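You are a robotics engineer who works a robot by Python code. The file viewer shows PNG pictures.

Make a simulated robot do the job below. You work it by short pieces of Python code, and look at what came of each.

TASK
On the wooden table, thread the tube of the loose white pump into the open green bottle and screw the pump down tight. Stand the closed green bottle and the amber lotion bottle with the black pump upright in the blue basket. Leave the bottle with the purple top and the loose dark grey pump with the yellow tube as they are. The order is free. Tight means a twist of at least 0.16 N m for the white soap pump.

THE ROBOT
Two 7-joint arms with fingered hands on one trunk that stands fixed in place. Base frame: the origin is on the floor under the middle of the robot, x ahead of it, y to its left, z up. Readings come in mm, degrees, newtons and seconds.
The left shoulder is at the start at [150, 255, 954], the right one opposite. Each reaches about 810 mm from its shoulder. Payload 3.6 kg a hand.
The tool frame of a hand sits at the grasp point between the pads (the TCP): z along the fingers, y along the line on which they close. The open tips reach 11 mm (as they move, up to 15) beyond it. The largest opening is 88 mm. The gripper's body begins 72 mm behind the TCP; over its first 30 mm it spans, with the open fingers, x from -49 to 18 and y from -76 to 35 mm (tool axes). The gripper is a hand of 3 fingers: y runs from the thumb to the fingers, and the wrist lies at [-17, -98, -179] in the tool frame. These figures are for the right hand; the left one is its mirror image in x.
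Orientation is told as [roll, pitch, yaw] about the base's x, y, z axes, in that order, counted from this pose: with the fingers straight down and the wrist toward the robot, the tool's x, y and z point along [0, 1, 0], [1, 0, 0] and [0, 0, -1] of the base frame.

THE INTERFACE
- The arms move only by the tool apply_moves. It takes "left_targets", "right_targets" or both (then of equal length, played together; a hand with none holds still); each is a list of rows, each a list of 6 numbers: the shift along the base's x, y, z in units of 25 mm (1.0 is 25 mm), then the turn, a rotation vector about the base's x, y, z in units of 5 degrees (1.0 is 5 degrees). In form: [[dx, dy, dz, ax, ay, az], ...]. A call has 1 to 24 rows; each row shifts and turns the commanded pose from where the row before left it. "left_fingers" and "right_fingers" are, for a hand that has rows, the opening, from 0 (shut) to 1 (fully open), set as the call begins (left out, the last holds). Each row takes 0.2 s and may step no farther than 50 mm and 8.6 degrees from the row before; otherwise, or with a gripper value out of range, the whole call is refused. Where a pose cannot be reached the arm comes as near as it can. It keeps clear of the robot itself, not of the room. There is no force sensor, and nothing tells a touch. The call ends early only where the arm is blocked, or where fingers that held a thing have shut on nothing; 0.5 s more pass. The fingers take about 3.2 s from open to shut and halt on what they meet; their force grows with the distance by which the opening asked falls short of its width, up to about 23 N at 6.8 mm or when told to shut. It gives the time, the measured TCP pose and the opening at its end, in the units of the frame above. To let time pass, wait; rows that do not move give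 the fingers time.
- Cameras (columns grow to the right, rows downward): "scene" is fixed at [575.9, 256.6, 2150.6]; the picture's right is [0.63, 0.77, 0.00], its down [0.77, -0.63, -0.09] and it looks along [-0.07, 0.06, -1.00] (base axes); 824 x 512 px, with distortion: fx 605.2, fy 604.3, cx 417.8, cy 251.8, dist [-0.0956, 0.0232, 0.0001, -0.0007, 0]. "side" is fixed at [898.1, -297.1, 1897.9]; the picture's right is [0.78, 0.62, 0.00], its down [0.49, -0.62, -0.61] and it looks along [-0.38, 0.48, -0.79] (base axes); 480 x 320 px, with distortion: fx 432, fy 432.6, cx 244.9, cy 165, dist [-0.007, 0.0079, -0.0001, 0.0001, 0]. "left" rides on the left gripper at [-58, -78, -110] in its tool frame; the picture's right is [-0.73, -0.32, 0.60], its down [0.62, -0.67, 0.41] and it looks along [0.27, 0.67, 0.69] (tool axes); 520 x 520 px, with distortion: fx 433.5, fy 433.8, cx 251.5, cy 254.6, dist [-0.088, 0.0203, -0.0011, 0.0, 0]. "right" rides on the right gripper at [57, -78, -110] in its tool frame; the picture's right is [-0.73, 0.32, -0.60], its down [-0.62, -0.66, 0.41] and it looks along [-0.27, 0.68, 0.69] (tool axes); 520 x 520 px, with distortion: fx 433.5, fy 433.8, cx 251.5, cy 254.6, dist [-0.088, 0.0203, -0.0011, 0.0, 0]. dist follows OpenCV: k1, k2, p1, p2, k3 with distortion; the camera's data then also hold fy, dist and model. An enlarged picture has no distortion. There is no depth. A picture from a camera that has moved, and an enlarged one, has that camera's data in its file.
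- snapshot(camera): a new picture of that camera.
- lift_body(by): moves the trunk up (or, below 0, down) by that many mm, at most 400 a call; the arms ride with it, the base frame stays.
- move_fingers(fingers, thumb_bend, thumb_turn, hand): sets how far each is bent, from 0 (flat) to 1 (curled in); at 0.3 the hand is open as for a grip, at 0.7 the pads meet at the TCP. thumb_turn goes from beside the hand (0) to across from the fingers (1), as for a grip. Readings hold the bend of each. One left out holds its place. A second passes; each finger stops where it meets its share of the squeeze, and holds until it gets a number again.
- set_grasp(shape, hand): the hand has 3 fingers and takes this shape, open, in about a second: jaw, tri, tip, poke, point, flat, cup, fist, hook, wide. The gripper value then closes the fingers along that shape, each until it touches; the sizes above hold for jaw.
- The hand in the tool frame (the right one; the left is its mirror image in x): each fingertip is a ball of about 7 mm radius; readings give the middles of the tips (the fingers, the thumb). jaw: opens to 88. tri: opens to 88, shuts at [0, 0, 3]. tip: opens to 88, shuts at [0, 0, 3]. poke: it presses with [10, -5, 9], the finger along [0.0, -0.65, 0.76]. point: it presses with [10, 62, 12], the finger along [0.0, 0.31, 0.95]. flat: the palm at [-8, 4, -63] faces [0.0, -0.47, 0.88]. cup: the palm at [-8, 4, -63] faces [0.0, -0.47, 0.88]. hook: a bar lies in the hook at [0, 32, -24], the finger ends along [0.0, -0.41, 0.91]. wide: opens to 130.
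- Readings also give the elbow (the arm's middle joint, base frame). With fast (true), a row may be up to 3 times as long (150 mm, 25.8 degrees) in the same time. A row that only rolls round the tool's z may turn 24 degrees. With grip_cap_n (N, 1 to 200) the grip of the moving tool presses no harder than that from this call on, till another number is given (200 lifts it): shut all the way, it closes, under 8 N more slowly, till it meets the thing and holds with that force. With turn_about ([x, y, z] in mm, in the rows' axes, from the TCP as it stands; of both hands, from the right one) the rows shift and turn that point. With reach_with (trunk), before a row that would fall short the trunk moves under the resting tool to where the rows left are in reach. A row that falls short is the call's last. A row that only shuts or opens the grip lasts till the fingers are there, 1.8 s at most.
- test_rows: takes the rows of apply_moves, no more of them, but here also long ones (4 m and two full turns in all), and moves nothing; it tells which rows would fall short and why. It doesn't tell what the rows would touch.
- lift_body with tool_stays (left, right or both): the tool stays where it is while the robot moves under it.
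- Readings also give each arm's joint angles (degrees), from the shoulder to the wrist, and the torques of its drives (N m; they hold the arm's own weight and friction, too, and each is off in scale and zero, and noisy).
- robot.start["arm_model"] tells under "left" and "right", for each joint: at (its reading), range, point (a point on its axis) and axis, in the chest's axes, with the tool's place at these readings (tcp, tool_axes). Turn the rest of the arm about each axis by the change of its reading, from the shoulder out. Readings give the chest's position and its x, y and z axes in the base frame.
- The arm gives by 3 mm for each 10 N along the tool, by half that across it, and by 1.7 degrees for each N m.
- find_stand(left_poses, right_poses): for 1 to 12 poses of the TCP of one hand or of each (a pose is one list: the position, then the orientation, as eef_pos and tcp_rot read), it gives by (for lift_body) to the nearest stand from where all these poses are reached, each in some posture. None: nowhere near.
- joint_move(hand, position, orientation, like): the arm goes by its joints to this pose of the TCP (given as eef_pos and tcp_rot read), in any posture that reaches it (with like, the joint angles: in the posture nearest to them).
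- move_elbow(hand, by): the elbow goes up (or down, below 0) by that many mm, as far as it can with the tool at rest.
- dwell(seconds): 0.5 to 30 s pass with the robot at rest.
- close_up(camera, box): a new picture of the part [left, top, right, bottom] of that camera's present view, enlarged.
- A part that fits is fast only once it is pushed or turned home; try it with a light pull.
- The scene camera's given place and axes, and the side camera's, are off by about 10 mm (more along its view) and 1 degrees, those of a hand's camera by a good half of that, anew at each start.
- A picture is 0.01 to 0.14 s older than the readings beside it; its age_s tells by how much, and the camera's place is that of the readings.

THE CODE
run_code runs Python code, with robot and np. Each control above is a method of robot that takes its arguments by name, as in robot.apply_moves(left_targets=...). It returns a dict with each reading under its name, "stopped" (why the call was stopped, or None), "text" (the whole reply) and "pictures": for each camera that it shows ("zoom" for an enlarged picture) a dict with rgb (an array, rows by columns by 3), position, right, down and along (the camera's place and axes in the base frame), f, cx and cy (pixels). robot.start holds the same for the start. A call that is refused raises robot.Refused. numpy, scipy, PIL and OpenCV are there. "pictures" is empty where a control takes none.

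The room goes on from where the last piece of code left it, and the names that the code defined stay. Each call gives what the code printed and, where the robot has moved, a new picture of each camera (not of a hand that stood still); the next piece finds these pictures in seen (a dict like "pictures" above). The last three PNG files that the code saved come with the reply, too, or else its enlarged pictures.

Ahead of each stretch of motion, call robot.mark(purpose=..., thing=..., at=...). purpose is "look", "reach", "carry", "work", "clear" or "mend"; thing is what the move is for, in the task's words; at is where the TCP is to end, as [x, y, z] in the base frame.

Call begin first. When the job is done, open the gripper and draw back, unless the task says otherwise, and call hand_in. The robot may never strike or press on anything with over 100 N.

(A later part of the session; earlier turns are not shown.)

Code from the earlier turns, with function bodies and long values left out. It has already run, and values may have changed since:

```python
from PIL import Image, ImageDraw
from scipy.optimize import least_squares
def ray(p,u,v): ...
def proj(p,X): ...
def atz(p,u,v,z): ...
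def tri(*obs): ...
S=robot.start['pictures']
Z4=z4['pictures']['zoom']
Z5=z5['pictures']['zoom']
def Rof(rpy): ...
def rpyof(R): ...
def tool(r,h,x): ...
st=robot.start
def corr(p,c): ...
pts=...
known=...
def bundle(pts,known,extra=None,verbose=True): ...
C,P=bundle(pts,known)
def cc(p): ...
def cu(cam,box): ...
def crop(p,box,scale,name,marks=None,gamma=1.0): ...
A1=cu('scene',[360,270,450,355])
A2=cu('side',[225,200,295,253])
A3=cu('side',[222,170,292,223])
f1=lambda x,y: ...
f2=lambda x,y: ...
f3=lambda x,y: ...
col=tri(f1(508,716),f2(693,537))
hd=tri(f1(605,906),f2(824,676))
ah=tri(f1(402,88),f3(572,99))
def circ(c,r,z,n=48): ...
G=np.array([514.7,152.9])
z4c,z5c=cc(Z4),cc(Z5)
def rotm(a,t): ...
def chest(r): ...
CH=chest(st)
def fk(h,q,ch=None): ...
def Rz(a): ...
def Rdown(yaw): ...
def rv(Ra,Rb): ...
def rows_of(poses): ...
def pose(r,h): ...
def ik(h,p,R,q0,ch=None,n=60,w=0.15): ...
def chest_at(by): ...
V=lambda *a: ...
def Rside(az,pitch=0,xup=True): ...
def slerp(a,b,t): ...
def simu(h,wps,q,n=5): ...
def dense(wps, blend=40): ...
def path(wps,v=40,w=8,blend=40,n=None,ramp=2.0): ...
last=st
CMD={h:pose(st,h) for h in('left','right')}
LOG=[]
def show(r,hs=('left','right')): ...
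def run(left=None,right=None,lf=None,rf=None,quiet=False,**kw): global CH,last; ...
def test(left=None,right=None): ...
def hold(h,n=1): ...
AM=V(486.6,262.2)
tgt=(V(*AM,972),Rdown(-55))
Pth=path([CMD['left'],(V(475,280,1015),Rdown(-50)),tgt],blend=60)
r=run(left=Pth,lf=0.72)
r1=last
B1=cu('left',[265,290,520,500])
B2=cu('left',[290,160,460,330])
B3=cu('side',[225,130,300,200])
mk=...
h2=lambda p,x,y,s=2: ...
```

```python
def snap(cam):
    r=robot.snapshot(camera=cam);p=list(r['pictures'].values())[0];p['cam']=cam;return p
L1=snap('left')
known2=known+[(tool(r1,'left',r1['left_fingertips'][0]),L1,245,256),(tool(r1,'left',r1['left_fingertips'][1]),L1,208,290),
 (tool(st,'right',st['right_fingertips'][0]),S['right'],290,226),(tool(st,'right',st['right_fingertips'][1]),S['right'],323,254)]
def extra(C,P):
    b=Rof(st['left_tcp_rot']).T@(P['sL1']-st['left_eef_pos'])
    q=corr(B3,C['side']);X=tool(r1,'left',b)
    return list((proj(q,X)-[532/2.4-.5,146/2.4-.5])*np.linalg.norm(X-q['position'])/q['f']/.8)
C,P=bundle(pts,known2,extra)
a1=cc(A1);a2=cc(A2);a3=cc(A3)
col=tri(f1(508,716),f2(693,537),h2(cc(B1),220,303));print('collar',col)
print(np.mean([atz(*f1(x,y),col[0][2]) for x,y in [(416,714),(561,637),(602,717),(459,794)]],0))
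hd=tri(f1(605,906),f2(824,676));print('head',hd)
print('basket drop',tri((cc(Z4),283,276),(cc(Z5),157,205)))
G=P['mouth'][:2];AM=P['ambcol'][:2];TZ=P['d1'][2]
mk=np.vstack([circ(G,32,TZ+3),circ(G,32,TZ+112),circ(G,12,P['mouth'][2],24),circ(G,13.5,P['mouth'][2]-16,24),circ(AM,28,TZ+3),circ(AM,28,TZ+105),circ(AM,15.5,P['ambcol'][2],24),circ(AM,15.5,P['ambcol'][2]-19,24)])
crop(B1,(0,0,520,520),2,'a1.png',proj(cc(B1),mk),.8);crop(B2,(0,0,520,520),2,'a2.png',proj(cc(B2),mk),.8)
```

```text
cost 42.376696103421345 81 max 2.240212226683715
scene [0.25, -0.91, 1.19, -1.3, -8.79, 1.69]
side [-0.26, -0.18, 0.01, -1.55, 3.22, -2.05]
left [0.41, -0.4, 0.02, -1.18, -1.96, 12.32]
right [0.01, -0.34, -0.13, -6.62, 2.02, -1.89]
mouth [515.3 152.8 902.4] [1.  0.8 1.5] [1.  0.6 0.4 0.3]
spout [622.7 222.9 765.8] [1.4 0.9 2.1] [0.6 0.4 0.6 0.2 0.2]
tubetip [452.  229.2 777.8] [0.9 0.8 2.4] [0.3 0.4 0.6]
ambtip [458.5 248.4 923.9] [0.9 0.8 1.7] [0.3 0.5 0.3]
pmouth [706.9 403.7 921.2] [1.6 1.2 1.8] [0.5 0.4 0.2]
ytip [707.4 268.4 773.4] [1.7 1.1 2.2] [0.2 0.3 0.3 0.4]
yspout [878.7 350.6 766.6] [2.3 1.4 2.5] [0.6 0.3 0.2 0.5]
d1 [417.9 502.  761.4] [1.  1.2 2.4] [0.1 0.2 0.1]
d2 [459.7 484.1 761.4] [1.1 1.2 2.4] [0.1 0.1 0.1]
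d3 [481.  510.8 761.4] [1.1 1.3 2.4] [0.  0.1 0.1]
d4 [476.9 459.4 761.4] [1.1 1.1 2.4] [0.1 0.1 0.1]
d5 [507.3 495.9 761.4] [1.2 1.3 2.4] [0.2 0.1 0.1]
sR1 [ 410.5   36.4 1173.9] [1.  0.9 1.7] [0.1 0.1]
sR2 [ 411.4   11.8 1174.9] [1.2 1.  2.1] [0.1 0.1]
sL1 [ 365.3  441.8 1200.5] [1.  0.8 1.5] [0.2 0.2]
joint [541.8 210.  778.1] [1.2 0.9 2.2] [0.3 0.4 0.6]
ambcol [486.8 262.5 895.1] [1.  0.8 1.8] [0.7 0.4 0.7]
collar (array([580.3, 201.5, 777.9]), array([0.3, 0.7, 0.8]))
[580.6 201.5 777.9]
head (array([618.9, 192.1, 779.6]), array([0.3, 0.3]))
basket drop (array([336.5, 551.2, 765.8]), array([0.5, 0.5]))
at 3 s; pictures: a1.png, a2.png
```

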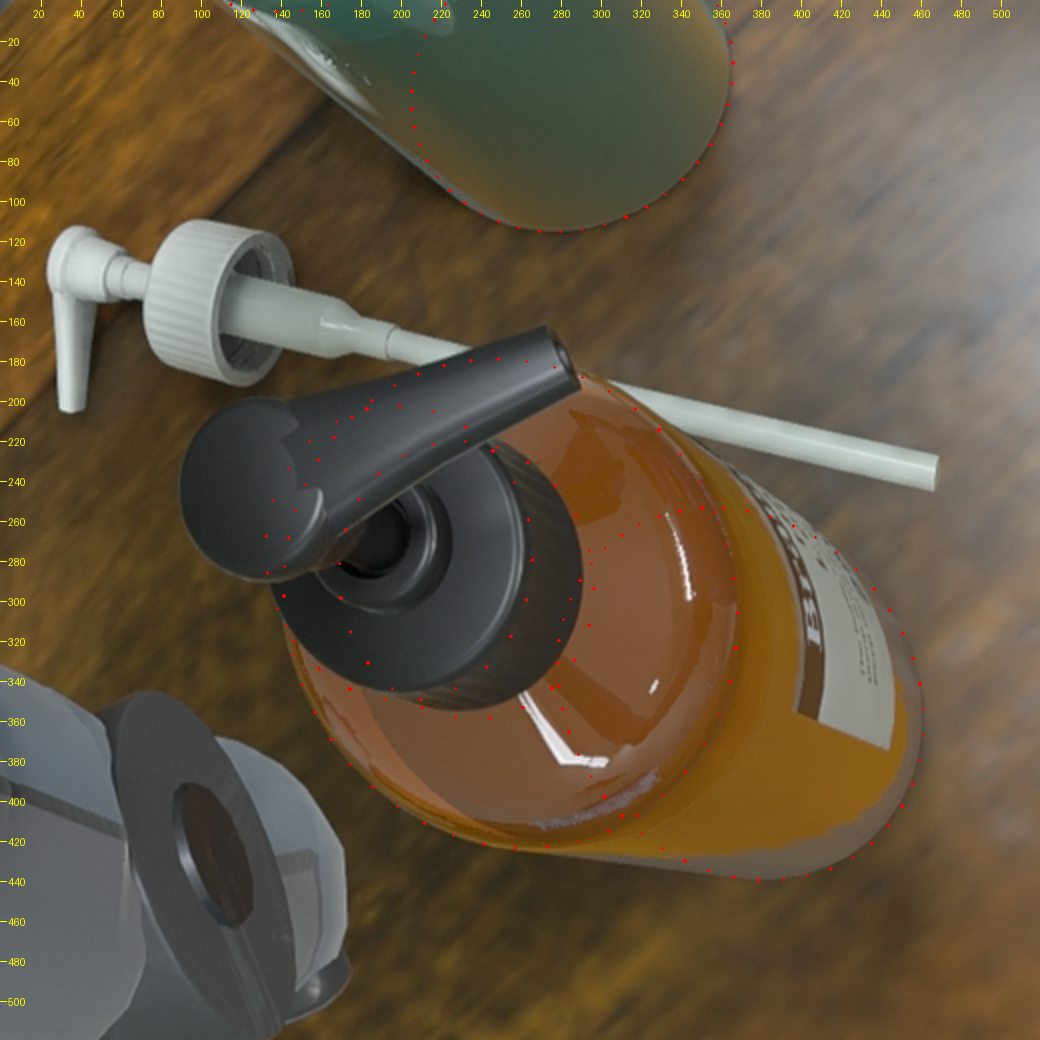

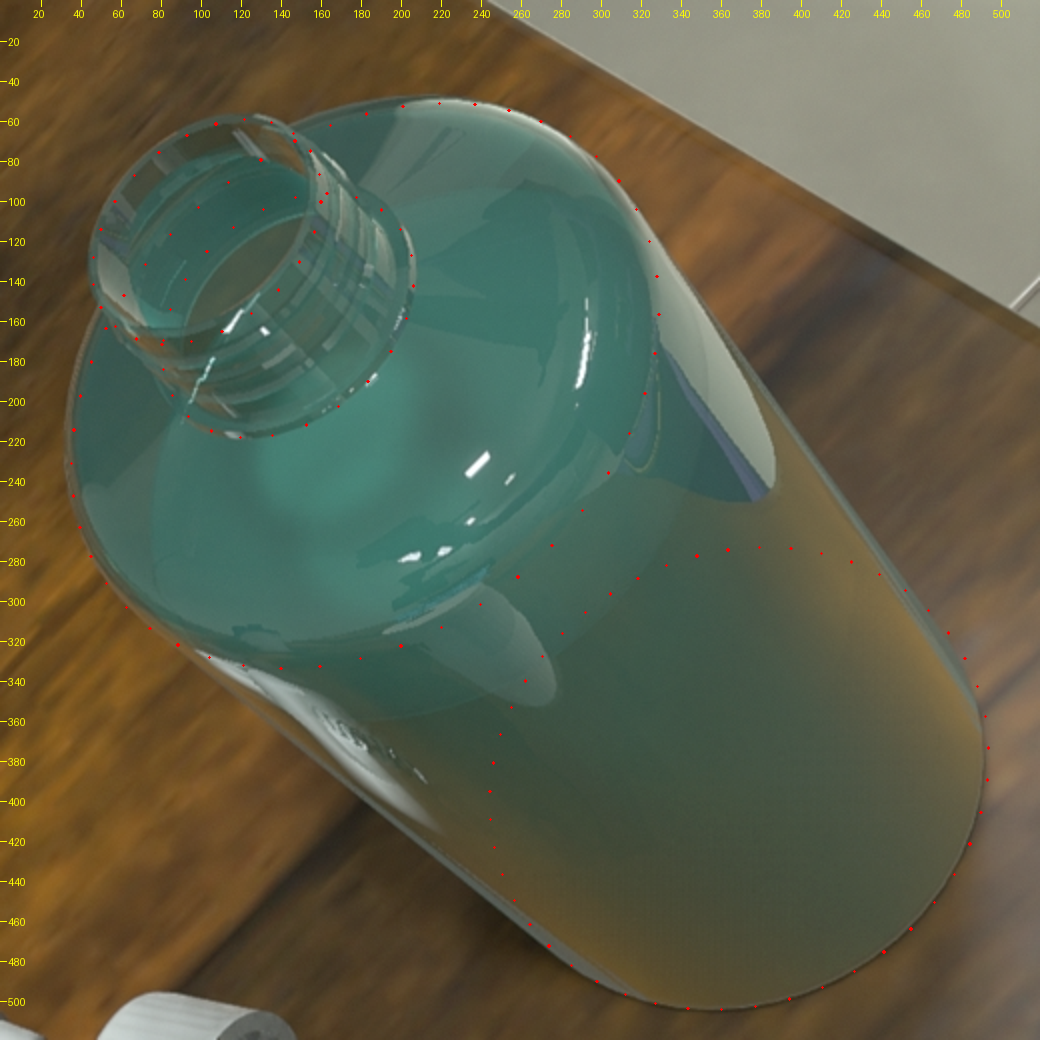

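```python
def now(h): return pose(last,h)
tgt=(V(486.8,262.6,890.3),Rdown(-55))
r=run(left=path([now('left'),tgt],v=25))
```

```text
t 4.5 stopped None chest [135.3, 1.7, 959.7]
  left [485.4, 262.0, 891.6] [-0.1, 0.0, -55.0] w 62.9 | off [-1.4 -0.6  1.3] [-0.1  0.1  0. ]
     q [-3.9, 110.4, 39.6, 125.6, 119.6, -53.8, -10.5] tau [6.5, 5.75, 5.26, -1.49, -0.05, 0.34, 0.28] tips [[-9.6, 39.4, 4.2], [9.8, 38.8, 3.5], [-1.2, -39.0, 2.6]]
at 5 s; pictures: scene, left, side
```

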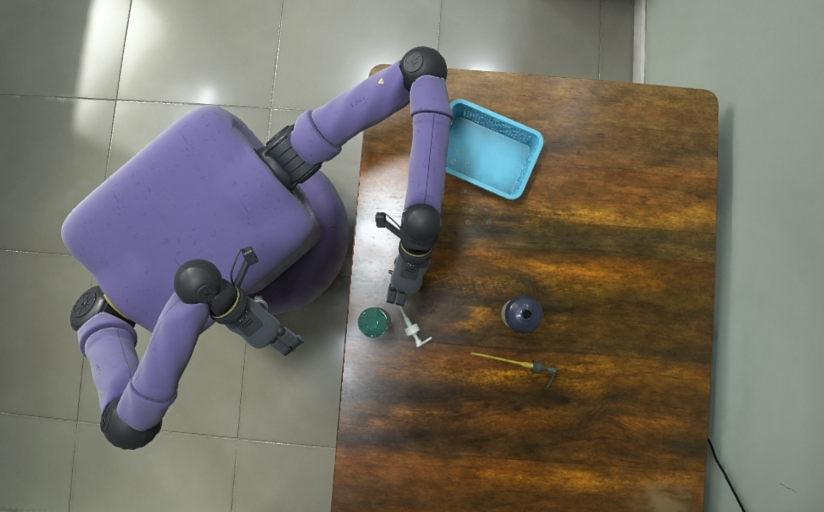

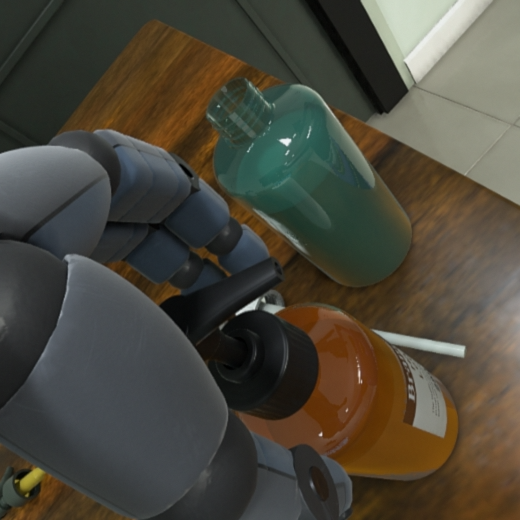

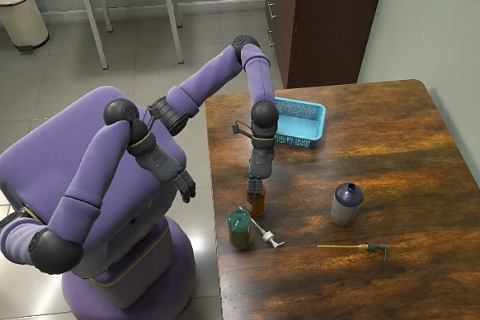

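```python
r2=last
C1=cu('left',[190,60,420,290]);C2=cu('left',[200,230,480,510])
r=run(left=hold('left'),lf=0.0)
print(r['text'][:400])
C3=cu('left',[160,210,420,470]);C4=cu('side',[222,165,297,220])
crop(C3,(0,0,520,520),1.6,'a1.png',proj(cc(C3),[tool(last,'left',f) for f in last['left_fingertips']]),.6)
crop(C4,(0,0,480,320),2,'a2.png',proj(cc(C4),[tool(last,'left',f) for f in last['left_fingertips']]),.6)
crop(C1,(0,0,520,520),2,'a3.png',proj(cc(C1),mk),.8)
```

```text
t 7.7 stopped None chest [135.3, 1.7, 959.7]
  left [485.7, 262.2, 892.0] [0.0, 0.0, -55.0] w 21.4 | off [-1.1 -0.4  1.7] [0. 0. 0.]
     q [-3.8, 110.4, 39.6, 125.5, 119.7, -53.8, -10.5] tau [6.0, 6.14, 5.08, -1.27, 0.08, 0.25, 0.26] tips [[-9.8, 15.9, 2.9], [10.4, 15.9, 3.0], [-0.6, -21.5, 2.2]]
time_s: 7.7
left_eef_pos: [485.7, 262.2, 892.0]
left_tcp_rot: [0.0, 0.0, -55.0]
left_width: 21.4
left_shape: jaw
left_bend: [0.62, 0.59, 1.0]
left_fingertips: [[-9.8, 15.9, 2.9], [10.4, 15.9, 3.0], [-0.6, -21.5, 2.2]]
left_joint angles: [-3.8, 110.4, 39.6, 125.5, 119.7, -53.8, -10.5]
left_joint torques: [6.0, 6.14, 5.08, -1.27, 0.08, 0.25, 0.26]
left_elbow: [220.3, 539.4, 1059.3]
right_eef_pos: [4
at 8 s; pictures: scene, left, side, a1.png, a2.png, a3.png
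```

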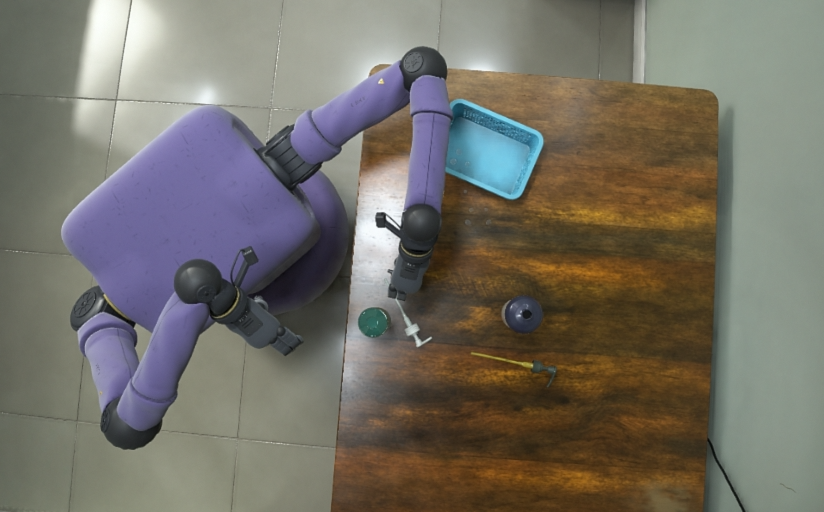

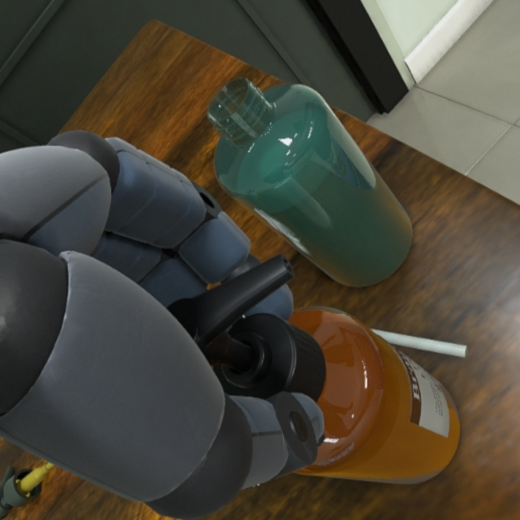

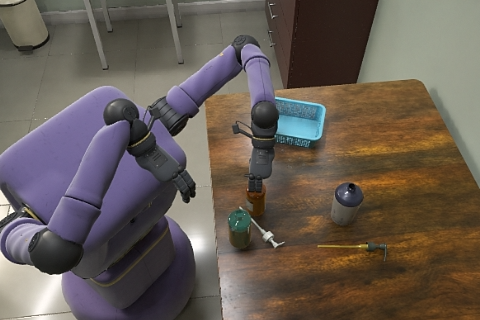

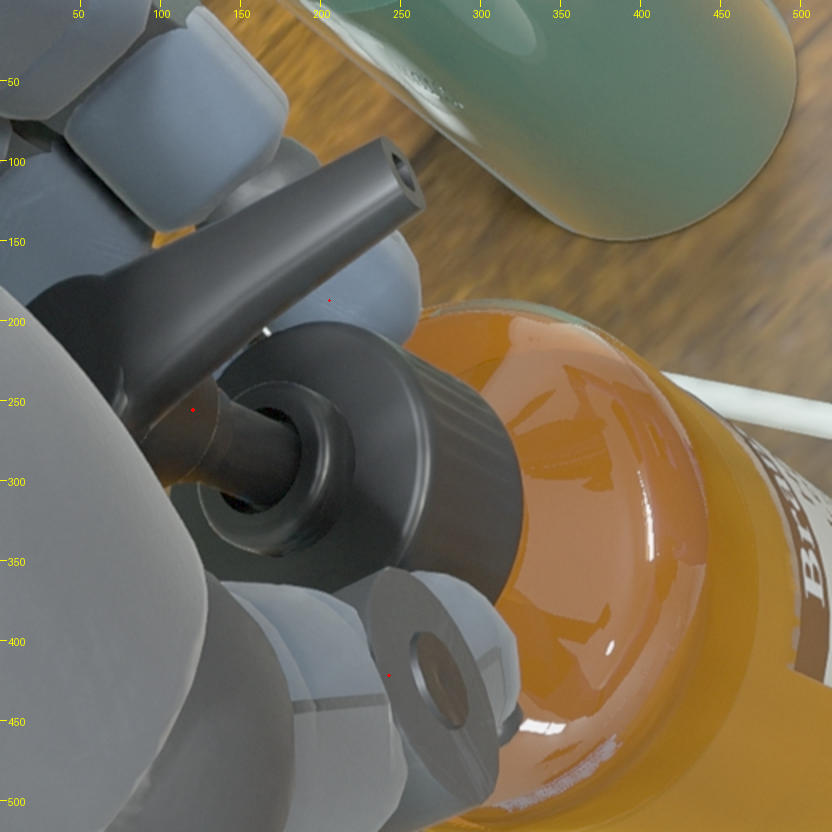

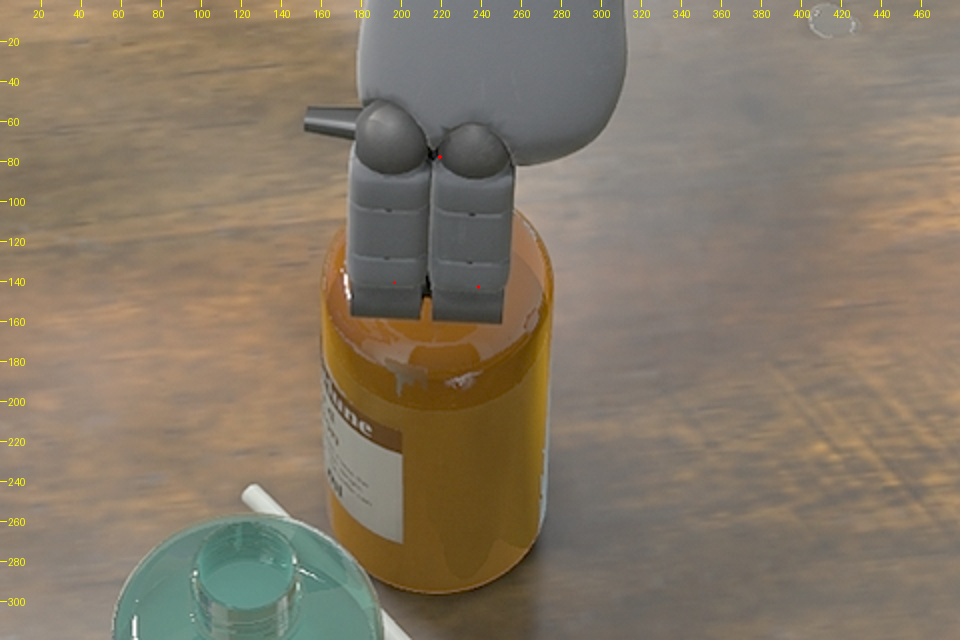

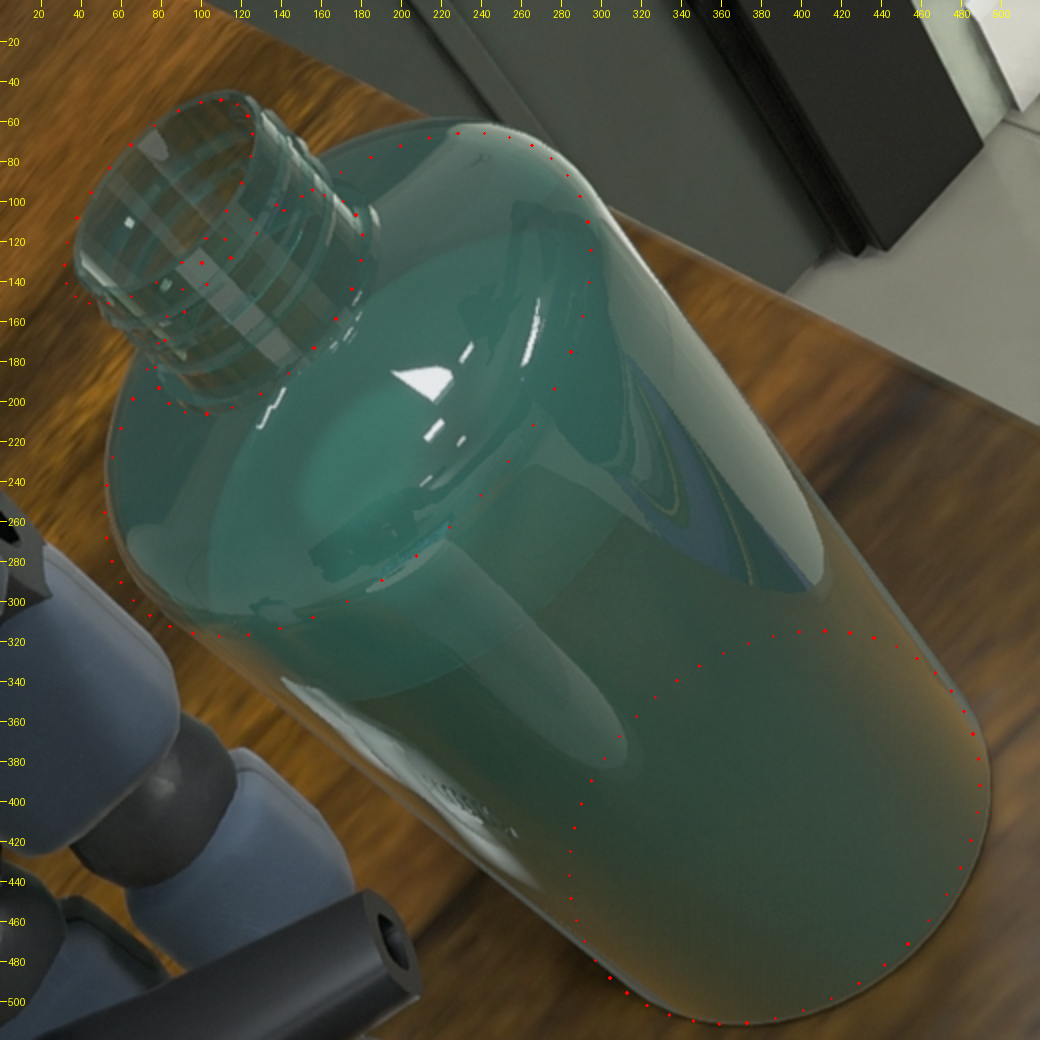

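```python
c=tool(last,'left',[0.3,-1.45,0]);print(c)
m2=np.vstack([circ(c,15.5,895.5,36),circ(c,15.5,878,36),[tool(last,'left',f) for f in last['left_fingertips']]])
crop(C3,(0,0,520,520),1.8,'a1.png',proj(cc(C3),m2),.6)
m2=np.vstack([circ(AM,15.5,895.5,36),circ(AM,15.5,878,36),circ(AM,28,TZ+3),circ(AM,28,TZ+105),[P['ambtip'],P['tubetip']]])
crop(C2,(0,0,520,520),1.8,'a2.png',proj(cc(C2),m2),.6)
```

```text
[485.1 263.6 892. ]
at 8 s; pictures: a1.png, a2.png
```

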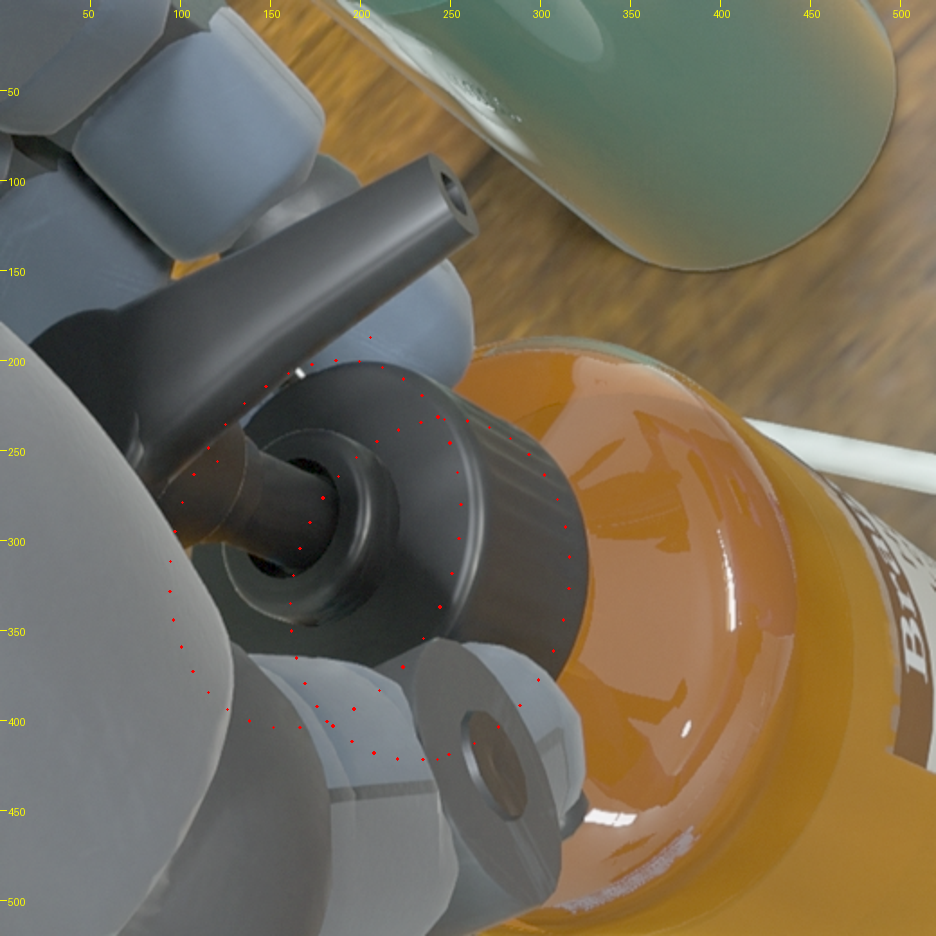

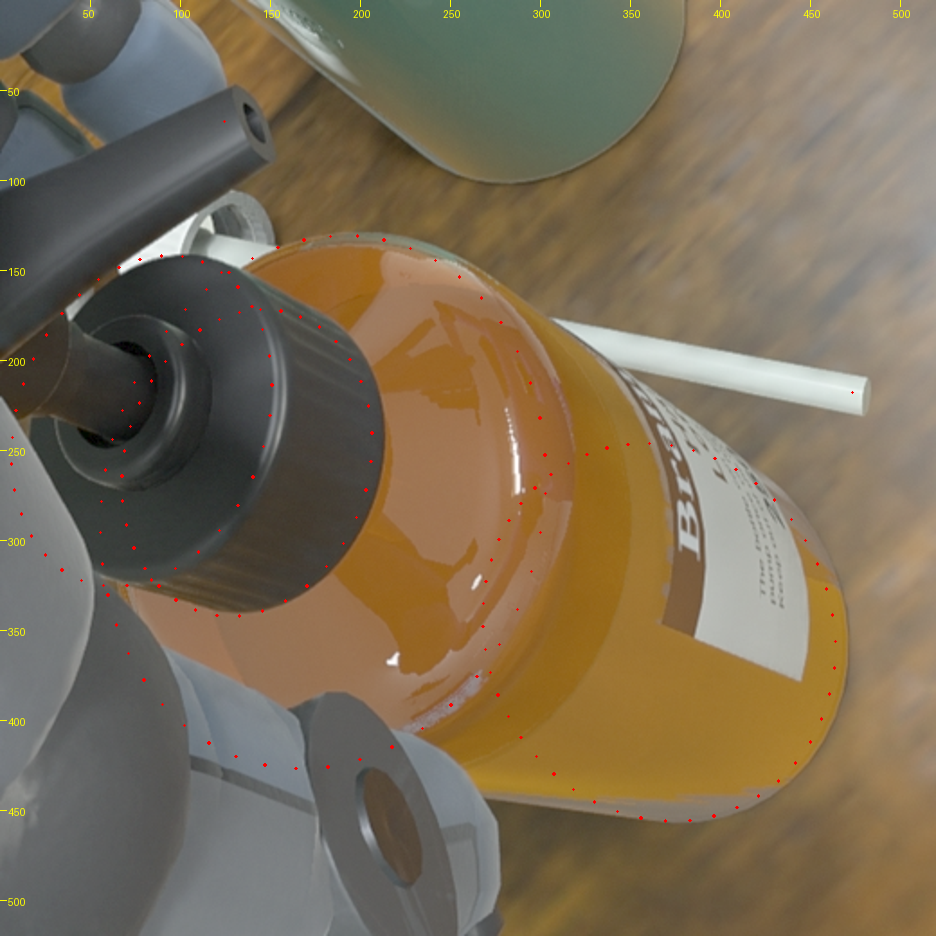

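```python
z4c,z5c=cc(Z4),cc(Z5)
ua=V(0.903,0.43);ub=V(-0.43,0.903)
for nm,q,L in (('scene',z4c,[(310,65),(600,190),(625,245),(535,445),(480,465),(280,378),(245,85)]),('side',z5c,[(140,49),(375,85),(403,115),(384,230),(350,252),(95,208),(72,180),(108,65)])):
    print(nm,[V(atz(q,u,v,832)[:2]@ua,atz(q,u,v,832)[:2]@ub) for u,v in L])
print('floor',[V(atz(z4c,u,v,765)[:2]@ua,atz(z4c,u,v,765)[:2]@ub) for u,v in [(290,133),(560,250),(570,270),(497,440),(270,140)]])
p=now('left')
for spot in (V(341,570),V(421,608)):
  for yaw in (-55,-30):
    W=[p,(p[0]+V(0,4,112),p[1]),(V(*spot,1004),Rdown(yaw)),(V(*spot,896),Rdown(yaw))]
    print(spot,yaw);test(left=W)
```

```text
scene [array([510.8, 451.6]), array([686.1, 451. ]), array([710.9, 428. ]), array([709.7, 305. ]), array([686.6, 282.6]), array([566.9, 282.6]), array([482.3, 426.5])]
side [array([505.2, 449.3]), array([686.7, 451. ]), array([711.1, 424.1]), array([711.3, 306.8]), array([690.4, 280.8]), array([505.7, 280.9]), array([483.6, 303.8]), array([484.7, 426.6])]
floor [array([510.7, 432.9]), array([682. , 432.2]), array([691.9, 423.7]), array([692.8, 314.8]), array([501.7, 424.3])]
[341. 570.] -55
every row is in reach
left fingertips at the last pose, as now bent (base frame): [[341.0, 550.0, 892.0], [358.0, 562.0, 892.0], [327.0, 586.0, 893.0]]
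[341. 570.] -30
every row is in reach
left fingertips at the last pose, as now bent (base frame): [[349.0, 552.0, 892.0], [359.0, 570.0, 892.0], [321.0, 579.0, 893.0]]
[421. 608.] -55
every row is in reach
left fingertips at the last pose, as now bent (base frame): [[421.0, 588.0, 892.0], [438.0, 600.0, 892.0], [407.0, 624.0, 893.0]]
[421. 608.] -30
every row is in reach
left fingertips at the last pose, as now bent (base frame): [[429.0, 590.0, 892.0], [439.0, 608.0, 892.0], [401.0, 617.0, 893.0]]
at 8 s; pictures: scene, side
```

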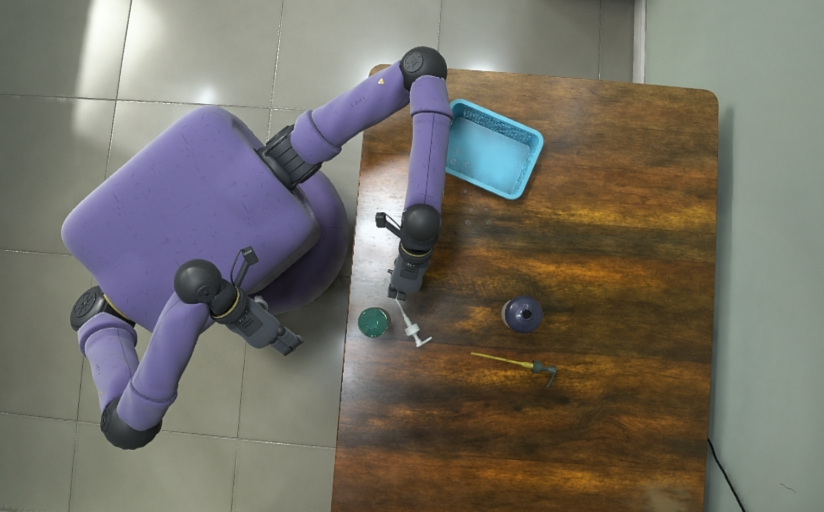

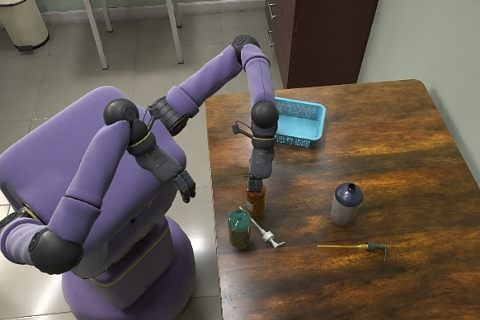

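```python
p=now('left');zpick=p[0][2]
W=[p,(p[0]+V(-2,10,108),p[1]),(V(340,567,1000),Rdown(-45)),(V(340,567,915),Rdown(-45))]
Pth=path(W,v=32,blend=[70,40]);print(len(Pth))
robot.mark(purpose='carry',thing='amber lotion bottle with the black pump',at=[340,567,895])
r=run(left=Pth)
D1=cu('side',[235,70,335,160]);D2=cu('left',[200,230,480,510])
```

```text
19
t 12.2 stopped None chest [134.7, 2.3, 959.9]
  left [338.6, 565.6, 913.5] [0.3, 0.1, -44.9] w 18.3 | off [-1.4 -1.4 -1.5] [ 0.3 -0.1  0.1]
     q [-40.8, 68.2, 101.1, 99.2, 116.9, -106.1, -45.1] tau [0.95, 5.57, 5.34, 0.79, 0.38, 0.35, 0.25] tips [[-9.5, 15.3, 3.3], [9.6, 14.7, 3.5], [-0.6, -20.4, 2.4]]
at 12 s; pictures: scene, left, side, 125_zoom.png, 126_zoom.png
```

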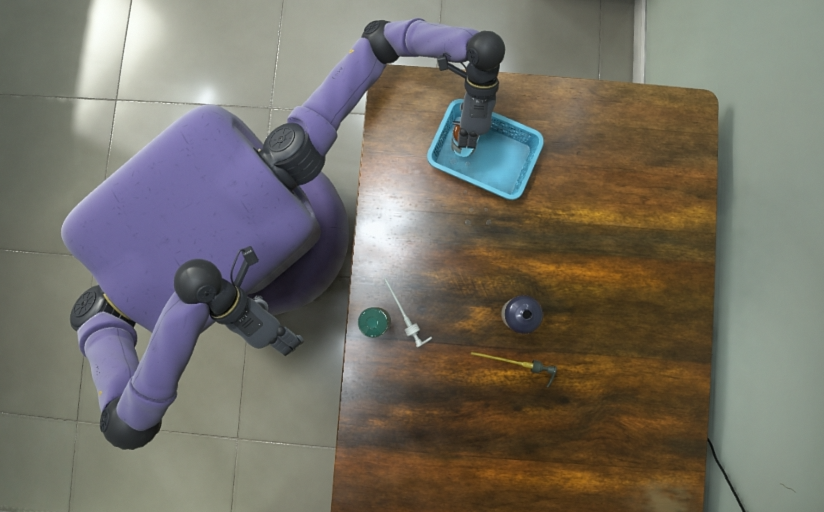

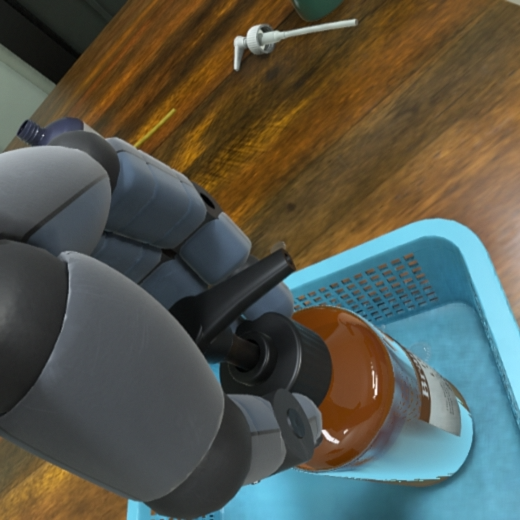

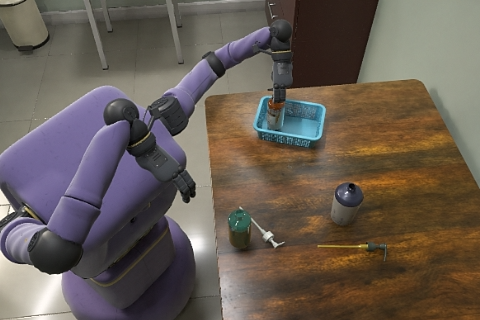

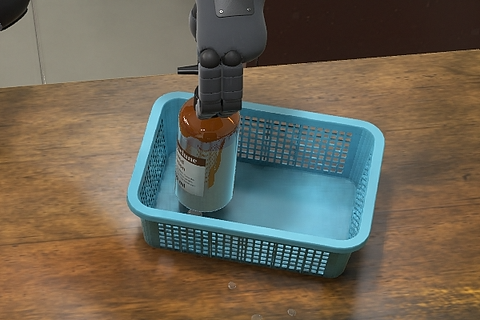

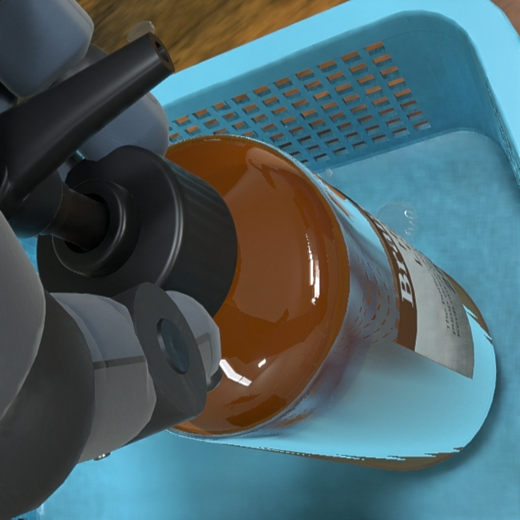

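```python
r3=last
D3=cu('left',[220,0,370,100]);D4=cu('side',[245,80,320,133])
def raycirc(p,u,v,c,n,r):
    # signed miss distance of the ray to a circle, measured in the circle's plane
    o,d=ray(p,u,v);t=(c-o)@n/(d@n);return np.linalg.norm(o+t*d-c)-r
def rayline(p,u,v,c,n):
    o,d=ray(p,u,v);m=np.cross(d,n);return abs((c-o)@m)/np.linalg.norm(m)
def fit_amber(p,top,bot,base,sides,c0):
    def res(x):
        c=x[:3];n=V(x[3],x[4],1);n/=np.linalg.norm(n)
        return [raycirc(p,u,v,c,n,15.5) for u,v in top]+[raycirc(p,u,v,c-18*n,n,15.7) for u,v in bot]+[raycirc(p,u,v,c-131*n,n,28) for u,v in base]+[rayline(q,u,v,c,n)-28.3 for q,u,v in sides]
    s=least_squares(res,list(c0)+[0,0]);print(s.x[:3],np.degrees(s.x[3:]),np.round(s.fun,1));return s.x
d2=cc(D2);d1=cc(D1)
x=fit_amber(d2,[(128,146),(100,153),(38,255),(181,220),(165,168)],[(238,245),(228,208),(229,288)],[(496,370),(484,420),(450,458),(410,470),(488,325)],[(d2,360,203),(d2,420,255),(d2,280,454),(d2,350,466),(d1,177,160),(d1,237,160),(d1,176,190),(d1,234,190)],now('left')[0])
c2=cc(C2)
x0=fit_amber(c2,[(103,141),(75,148),(17,240),(160,215),(140,160)],[(213,240),(203,200),(200,288),(130,339)],[(470,360),(458,415),(420,447),(380,456),(462,320)],[(c2,330,193),(c2,390,245),(c2,280,446),(c2,340,453)],V(*AM,895))
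crop(D3,(0,100,520,400),2,'a1.png',proj(cc(D3),[P['spout'],P['tubetip'],P['joint'],col[0],hd[0]]))
```

```text
[338.3 566.1 911.7] [ 1.7 -1.4] [ 0.  -0.3  0.2 -0.1 -0.3  0.   0.  -0.3  0.4 -0.1 -0.  -0.1  1.1  2.1  0.8  0.9  0.6  0.1  0.6 -1.   1.2]
[487.4 261.3 892.8] [ 0.8 -0.6] [-0.1 -0.3 -0.2  0.5 -0.2 -0.3 -0.2 -0.8  0.  -0.1  0.4 -0.2 -0.3 -0.2  1.4 -0.4  0.7  0. ]
at 13 s; pictures: a1.png
```

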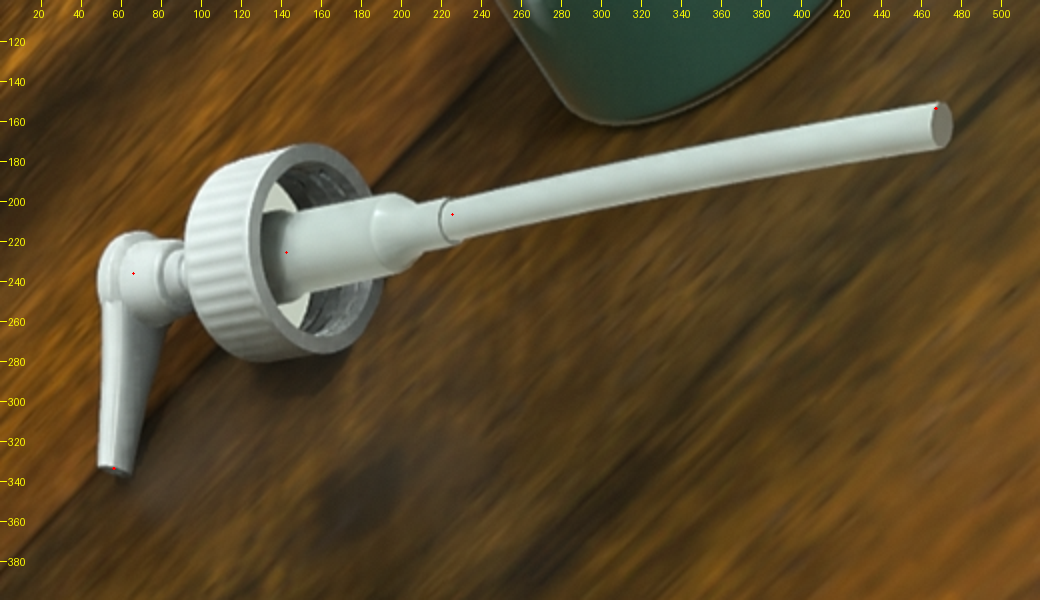

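```python
p=now('left')
r=run(left=path([p,(p[0]+V(0,0,-16.5),p[1])],v=8))
D5=cu('left',[200,230,480,510])
```

```text
t 13.7 stopped None chest [134.7, 2.3, 959.9]
  left [339.4, 566.2, 897.3] [0.3, 0.1, -44.9] w 18.3 | off [0.8 0.6 0.3] [0. 0. 0.]
     q [-40.7, 66.6, 98.5, 100.3, 116.3, -104.1, -46.7] tau [0.46, 5.48, 5.53, 0.81, 0.41, 0.32, 0.23] tips [[-9.5, 15.3, 3.3], [9.6, 14.7, 3.5], [-0.6, -20.4, 2.4]]
at 14 s; pictures: scene, left, side, 131_zoom.png
```

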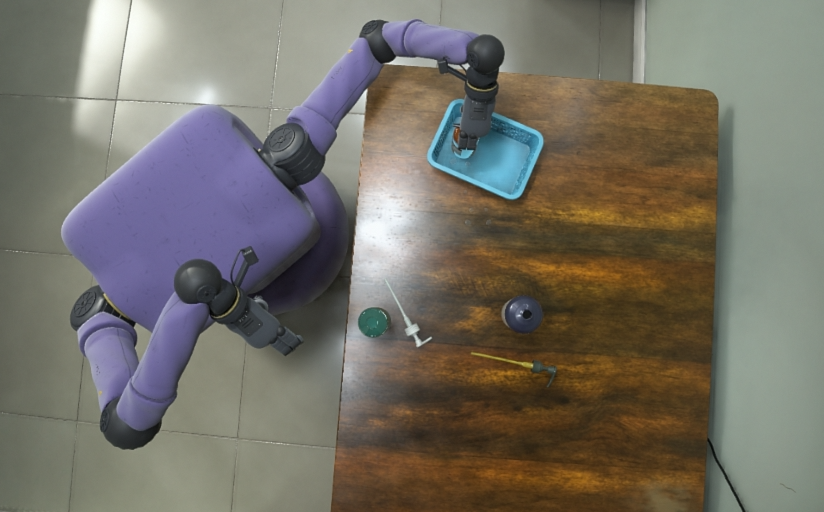

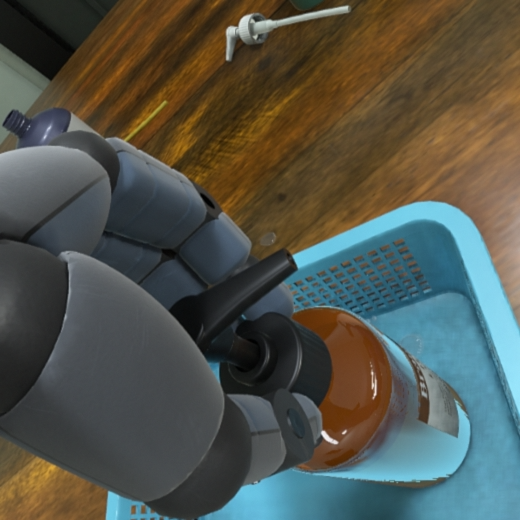

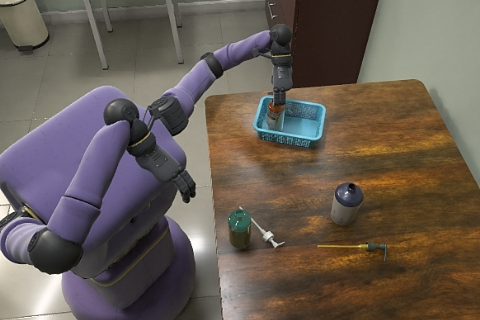

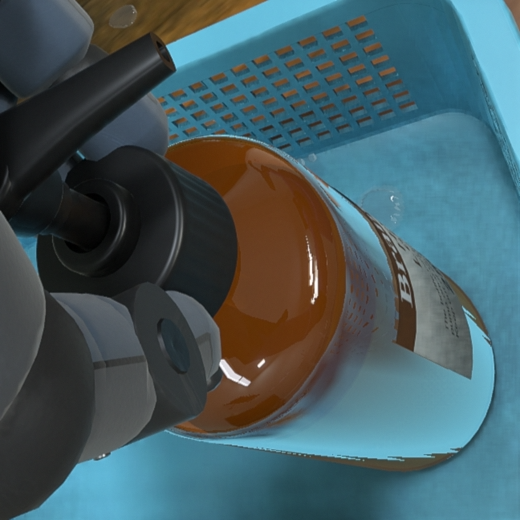

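```python
robot.mark(purpose='clear',thing='amber lotion bottle with the black pump',at=[339,566,985])
r=run(left=hold('left'),lf=0.58)
D6=cu('left',[200,230,480,510])
g2=lambda x,y:(D3,x/2-.5,100+y/2-.5)
pts['spout'].append(g2(115,470));pts['tubetip']+= [g2(941,125),h2(C2,866,396,1.8)];pts['joint'].append(g2(451,220))
pts['ambtip'].append(h2(C2,254,123,1.8));pts['mouth'].append(h2(C1,164,192))
pts['colbot']=[(A1,200+488.5/2-.5,675.5/2-.5),g2(316,248),h2(B1,251,309)]
pts['xdrop']=[(Z4,283,276),(Z5,157,205),(D2,398,220),(D5,381,207)]
C,P=bundle(pts,known2,extra)
```

```text
t 15.1 stopped None chest [134.6, 2.1, 960.0]
  left [339.6, 566.0, 897.2] [0.3, 0.1, -44.9] w 50.2 | off [1.  0.4 0.2] [0. 0. 0.]
     q [-40.7, 66.6, 98.4, 100.3, 116.3, -104.1, -46.7] tau [-0.25, 5.29, 4.69, 1.13, 0.25, 0.15, 0.25] tips [[-10.0, 32.8, 3.8], [10.0, 32.6, 3.1], [0.1, -33.9, 2.2]]
cost 293.1766859706887 101 max 7.448925709556354
scene [0.11, -1.17, 0.72, 1.85, -13.2, 12.53]
side [0.2, -0.63, -0.31, 6.2, 10.91, 5.93]
left [0.72, -0.25, -0.25, -2.03, 0.01, 10.75]
right [0.25, -0.3, -0.12, -6.78, 2.89, -4.79]
mouth [514.  154.  903.9] [0.8 0.7 1.3] [0.9 0.5 0.5 0.3 0.3]
spout [619.8 223.5 770.2] [0.9 0.8 1.6] [0.5 1.  0.3 2.2 0.7 1.4]
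tubetip [450.2 230.1 778.9] [0.7 0.7 1.5] [1.6 1.4 1.2 1.  1. ]
ambtip [456.9 249.3 924.2] [0.8 0.7 1.4] [1.5 0.7 1.  1.1]
pmouth [701.9 402.9 925.6] [1.1 0.9 1.6] [1.5 1.  0.8]
ytip [702.9 268.5 780.1] [1.1 0.9 1.8] [1.  0.4 1.1 0.3]
yspout [871.4 350.2 774.6] [1.5 1.  2.1] [1.2 0.6 0.4 1. ]
d1 [415.1 497.8 770.1] [0.7 0.8 1.8] [0.5 0.  0.5]
d2 [456.4 480.3 770. ] [0.7 0.8 1.8] [0.3 0.2 0.5]
d3 [477.3 506.7 770. ] [0.7 0.9 1.8] [0.2 0.1 0.2]
d4 [473.6 456.1 770. ] [0.7 0.8 1.8] [0.2 0.1 0.3]
d5 [503.3 492.1 770. ] [0.8 0.9 1.8] [0.3 0.1 0.3]
sR1 [ 410.5   37.9 1171.5] [1.  0.7 1.6] [0.1 0.1]
sR2 [ 411.7   13.5 1171. ] [1.2 0.9 2.1] [0.1 0.1]
sL1 [ 363.5  440.3 1199.4] [1.  0.7 1.5] [0.2 0.2]
joint [539.7 211.1 781.2] [0.8 0.8 1.5] [0.8 0.7 0.5 0.9]
ambcol [484.9 263.1 897.5] [0.8 0.7 1.6] [1.3 0.7 1.7]
colbot [570.6 204.5 781.1] [0.9 0.9 1.7] [0.8 0.5 0.3]
xdrop [336.6 535.4 788.8] [0.8 0.7 1.6] [6.6 3.2 4.3 3.6]
at 15 s; pictures: scene, left, side, 134_zoom.png
```

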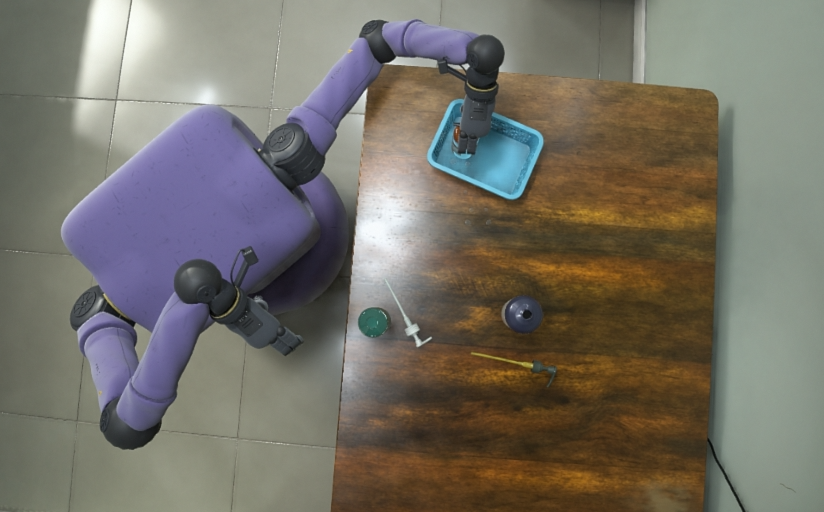

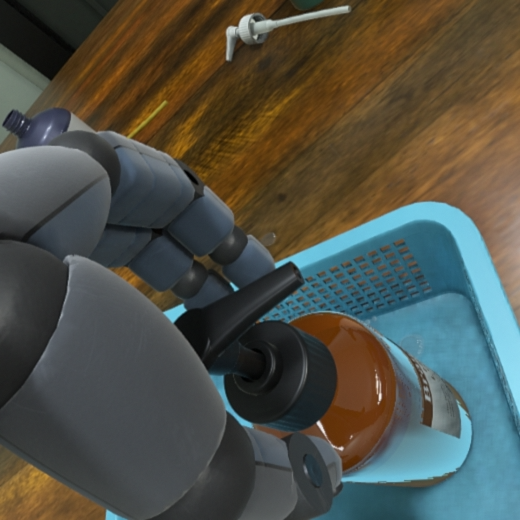

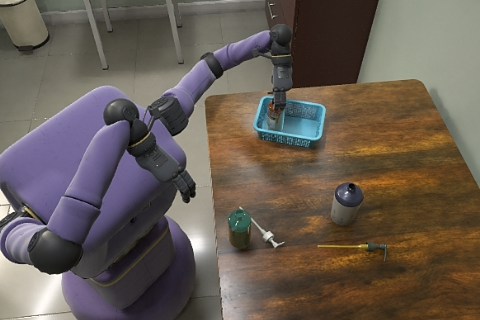

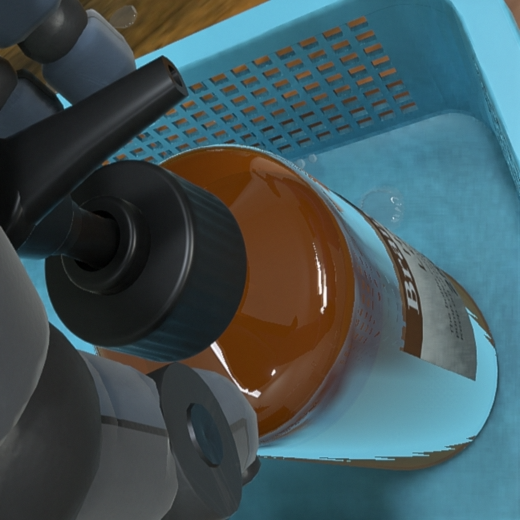

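```python
del pts['xdrop']
C,P=bundle(pts,known2,extra)
L3=snap('left')
def intool(p,r,h='left'):
    q=dict(cc(p));t,R=pose(r,h)
    q['position']=R.T@(q['position']-t)
    for k in('right','down','along'): q[k]=R.T@q[k]
    return q
def atplane(p,u,v,ax,val):
    o,d=ray(p,u,v);return o+d*(val-o[ax])/d[ax]
E1=cu('left',[40,110,300,370])
lt=intool(E1,last)
g=[V(-20,y,z) for y in range(0,70,10) for z in range(-80,20,10)]
im=Image.fromarray((255*(E1['rgb']/255.)**.6).astype(np.uint8)).resize((1040,1040),Image.BICUBIC);d=ImageDraw.Draw(im)
for X in g:
    u,v=(proj(lt,X)+.5)*2;d.ellipse([u-2,v-2,u+2,v+2],fill='red');d.text((u+3,v),'%d,%d'%(X[1],X[2]),fill='yellow')
im.save('a1.png')
```

```text
cost 52.61871006502804 96 max 2.2802027064369024
scene [0.21, -0.92, 1.24, -0.98, -9.0, 0.41]
side [-0.33, -0.15, 0.05, -1.91, 2.45, -3.65]
left [0.47, -0.27, -0.01, -2.21, -1.73, 12.54]
right [-0.01, -0.29, -0.11, -6.55, 2.05, -1.18]
mouth [515.7 152.2 902.3] [0.8 0.7 1.3] [1.1 0.7 0.4 0.2 0.7]
spout [623.4 222.3 765.3] [0.9 0.8 1.7] [0.6 0.4 0.5 0.4 0.1 0.3]
tubetip [452.2 229.1 775.6] [0.8 0.7 1.5] [0.2 0.3 0.9 0.4 0.9]
ambtip [458.9 248.2 922.8] [0.8 0.7 1.4] [0.4 0.7 0.5 0.9]
pmouth [707.8 403.4 920.8] [1.2 0.9 1.7] [0.5 0.4 0.2]
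ytip [708.3 267.8 772.9] [1.2 0.9 1.9] [0.3 0.3 0.4 0.4]
yspout [879.9 349.9 765.9] [1.6 1.1 2.2] [0.5 0.4 0.2 0.4]
d1 [418.5 502.2 760.2] [0.7 0.9 2. ] [0.1 0.2 0.1]
d2 [460.4 484.1 760.2] [0.8 0.9 2. ] [0.1 0.1 0.1]
d3 [481.8 510.9 760.2] [0.8 1.  2. ] [0.  0.1 0.1]
d4 [477.6 459.4 760.2] [0.8 0.9 2. ] [0.1 0.  0.1]
d5 [508.1 495.9 760.2] [0.8 0.9 2. ] [0.2 0.1 0.1]
sR1 [ 410.6   36.  1173.8] [1.  0.7 1.7] [0.1 0.1]
sR2 [ 411.4   11.4 1175. ] [1.2 0.9 2.1] [0.1 0.1]
sL1 [ 365.6  442.1 1200.3] [1.  0.7 1.5] [0.2 0.2]
joint [542.5 209.6 777.5] [0.9 0.8 1.6] [0.4 0.6 0.5 0.2]
ambcol [487.4 262.3 894.8] [0.8 0.7 1.6] [0.7 0.5 0.9]
colbot [573.2 203.2 778. ] [1.  0.9 1.7] [0.4 0.1 0.4]
at 15 s; pictures: a1.png
```

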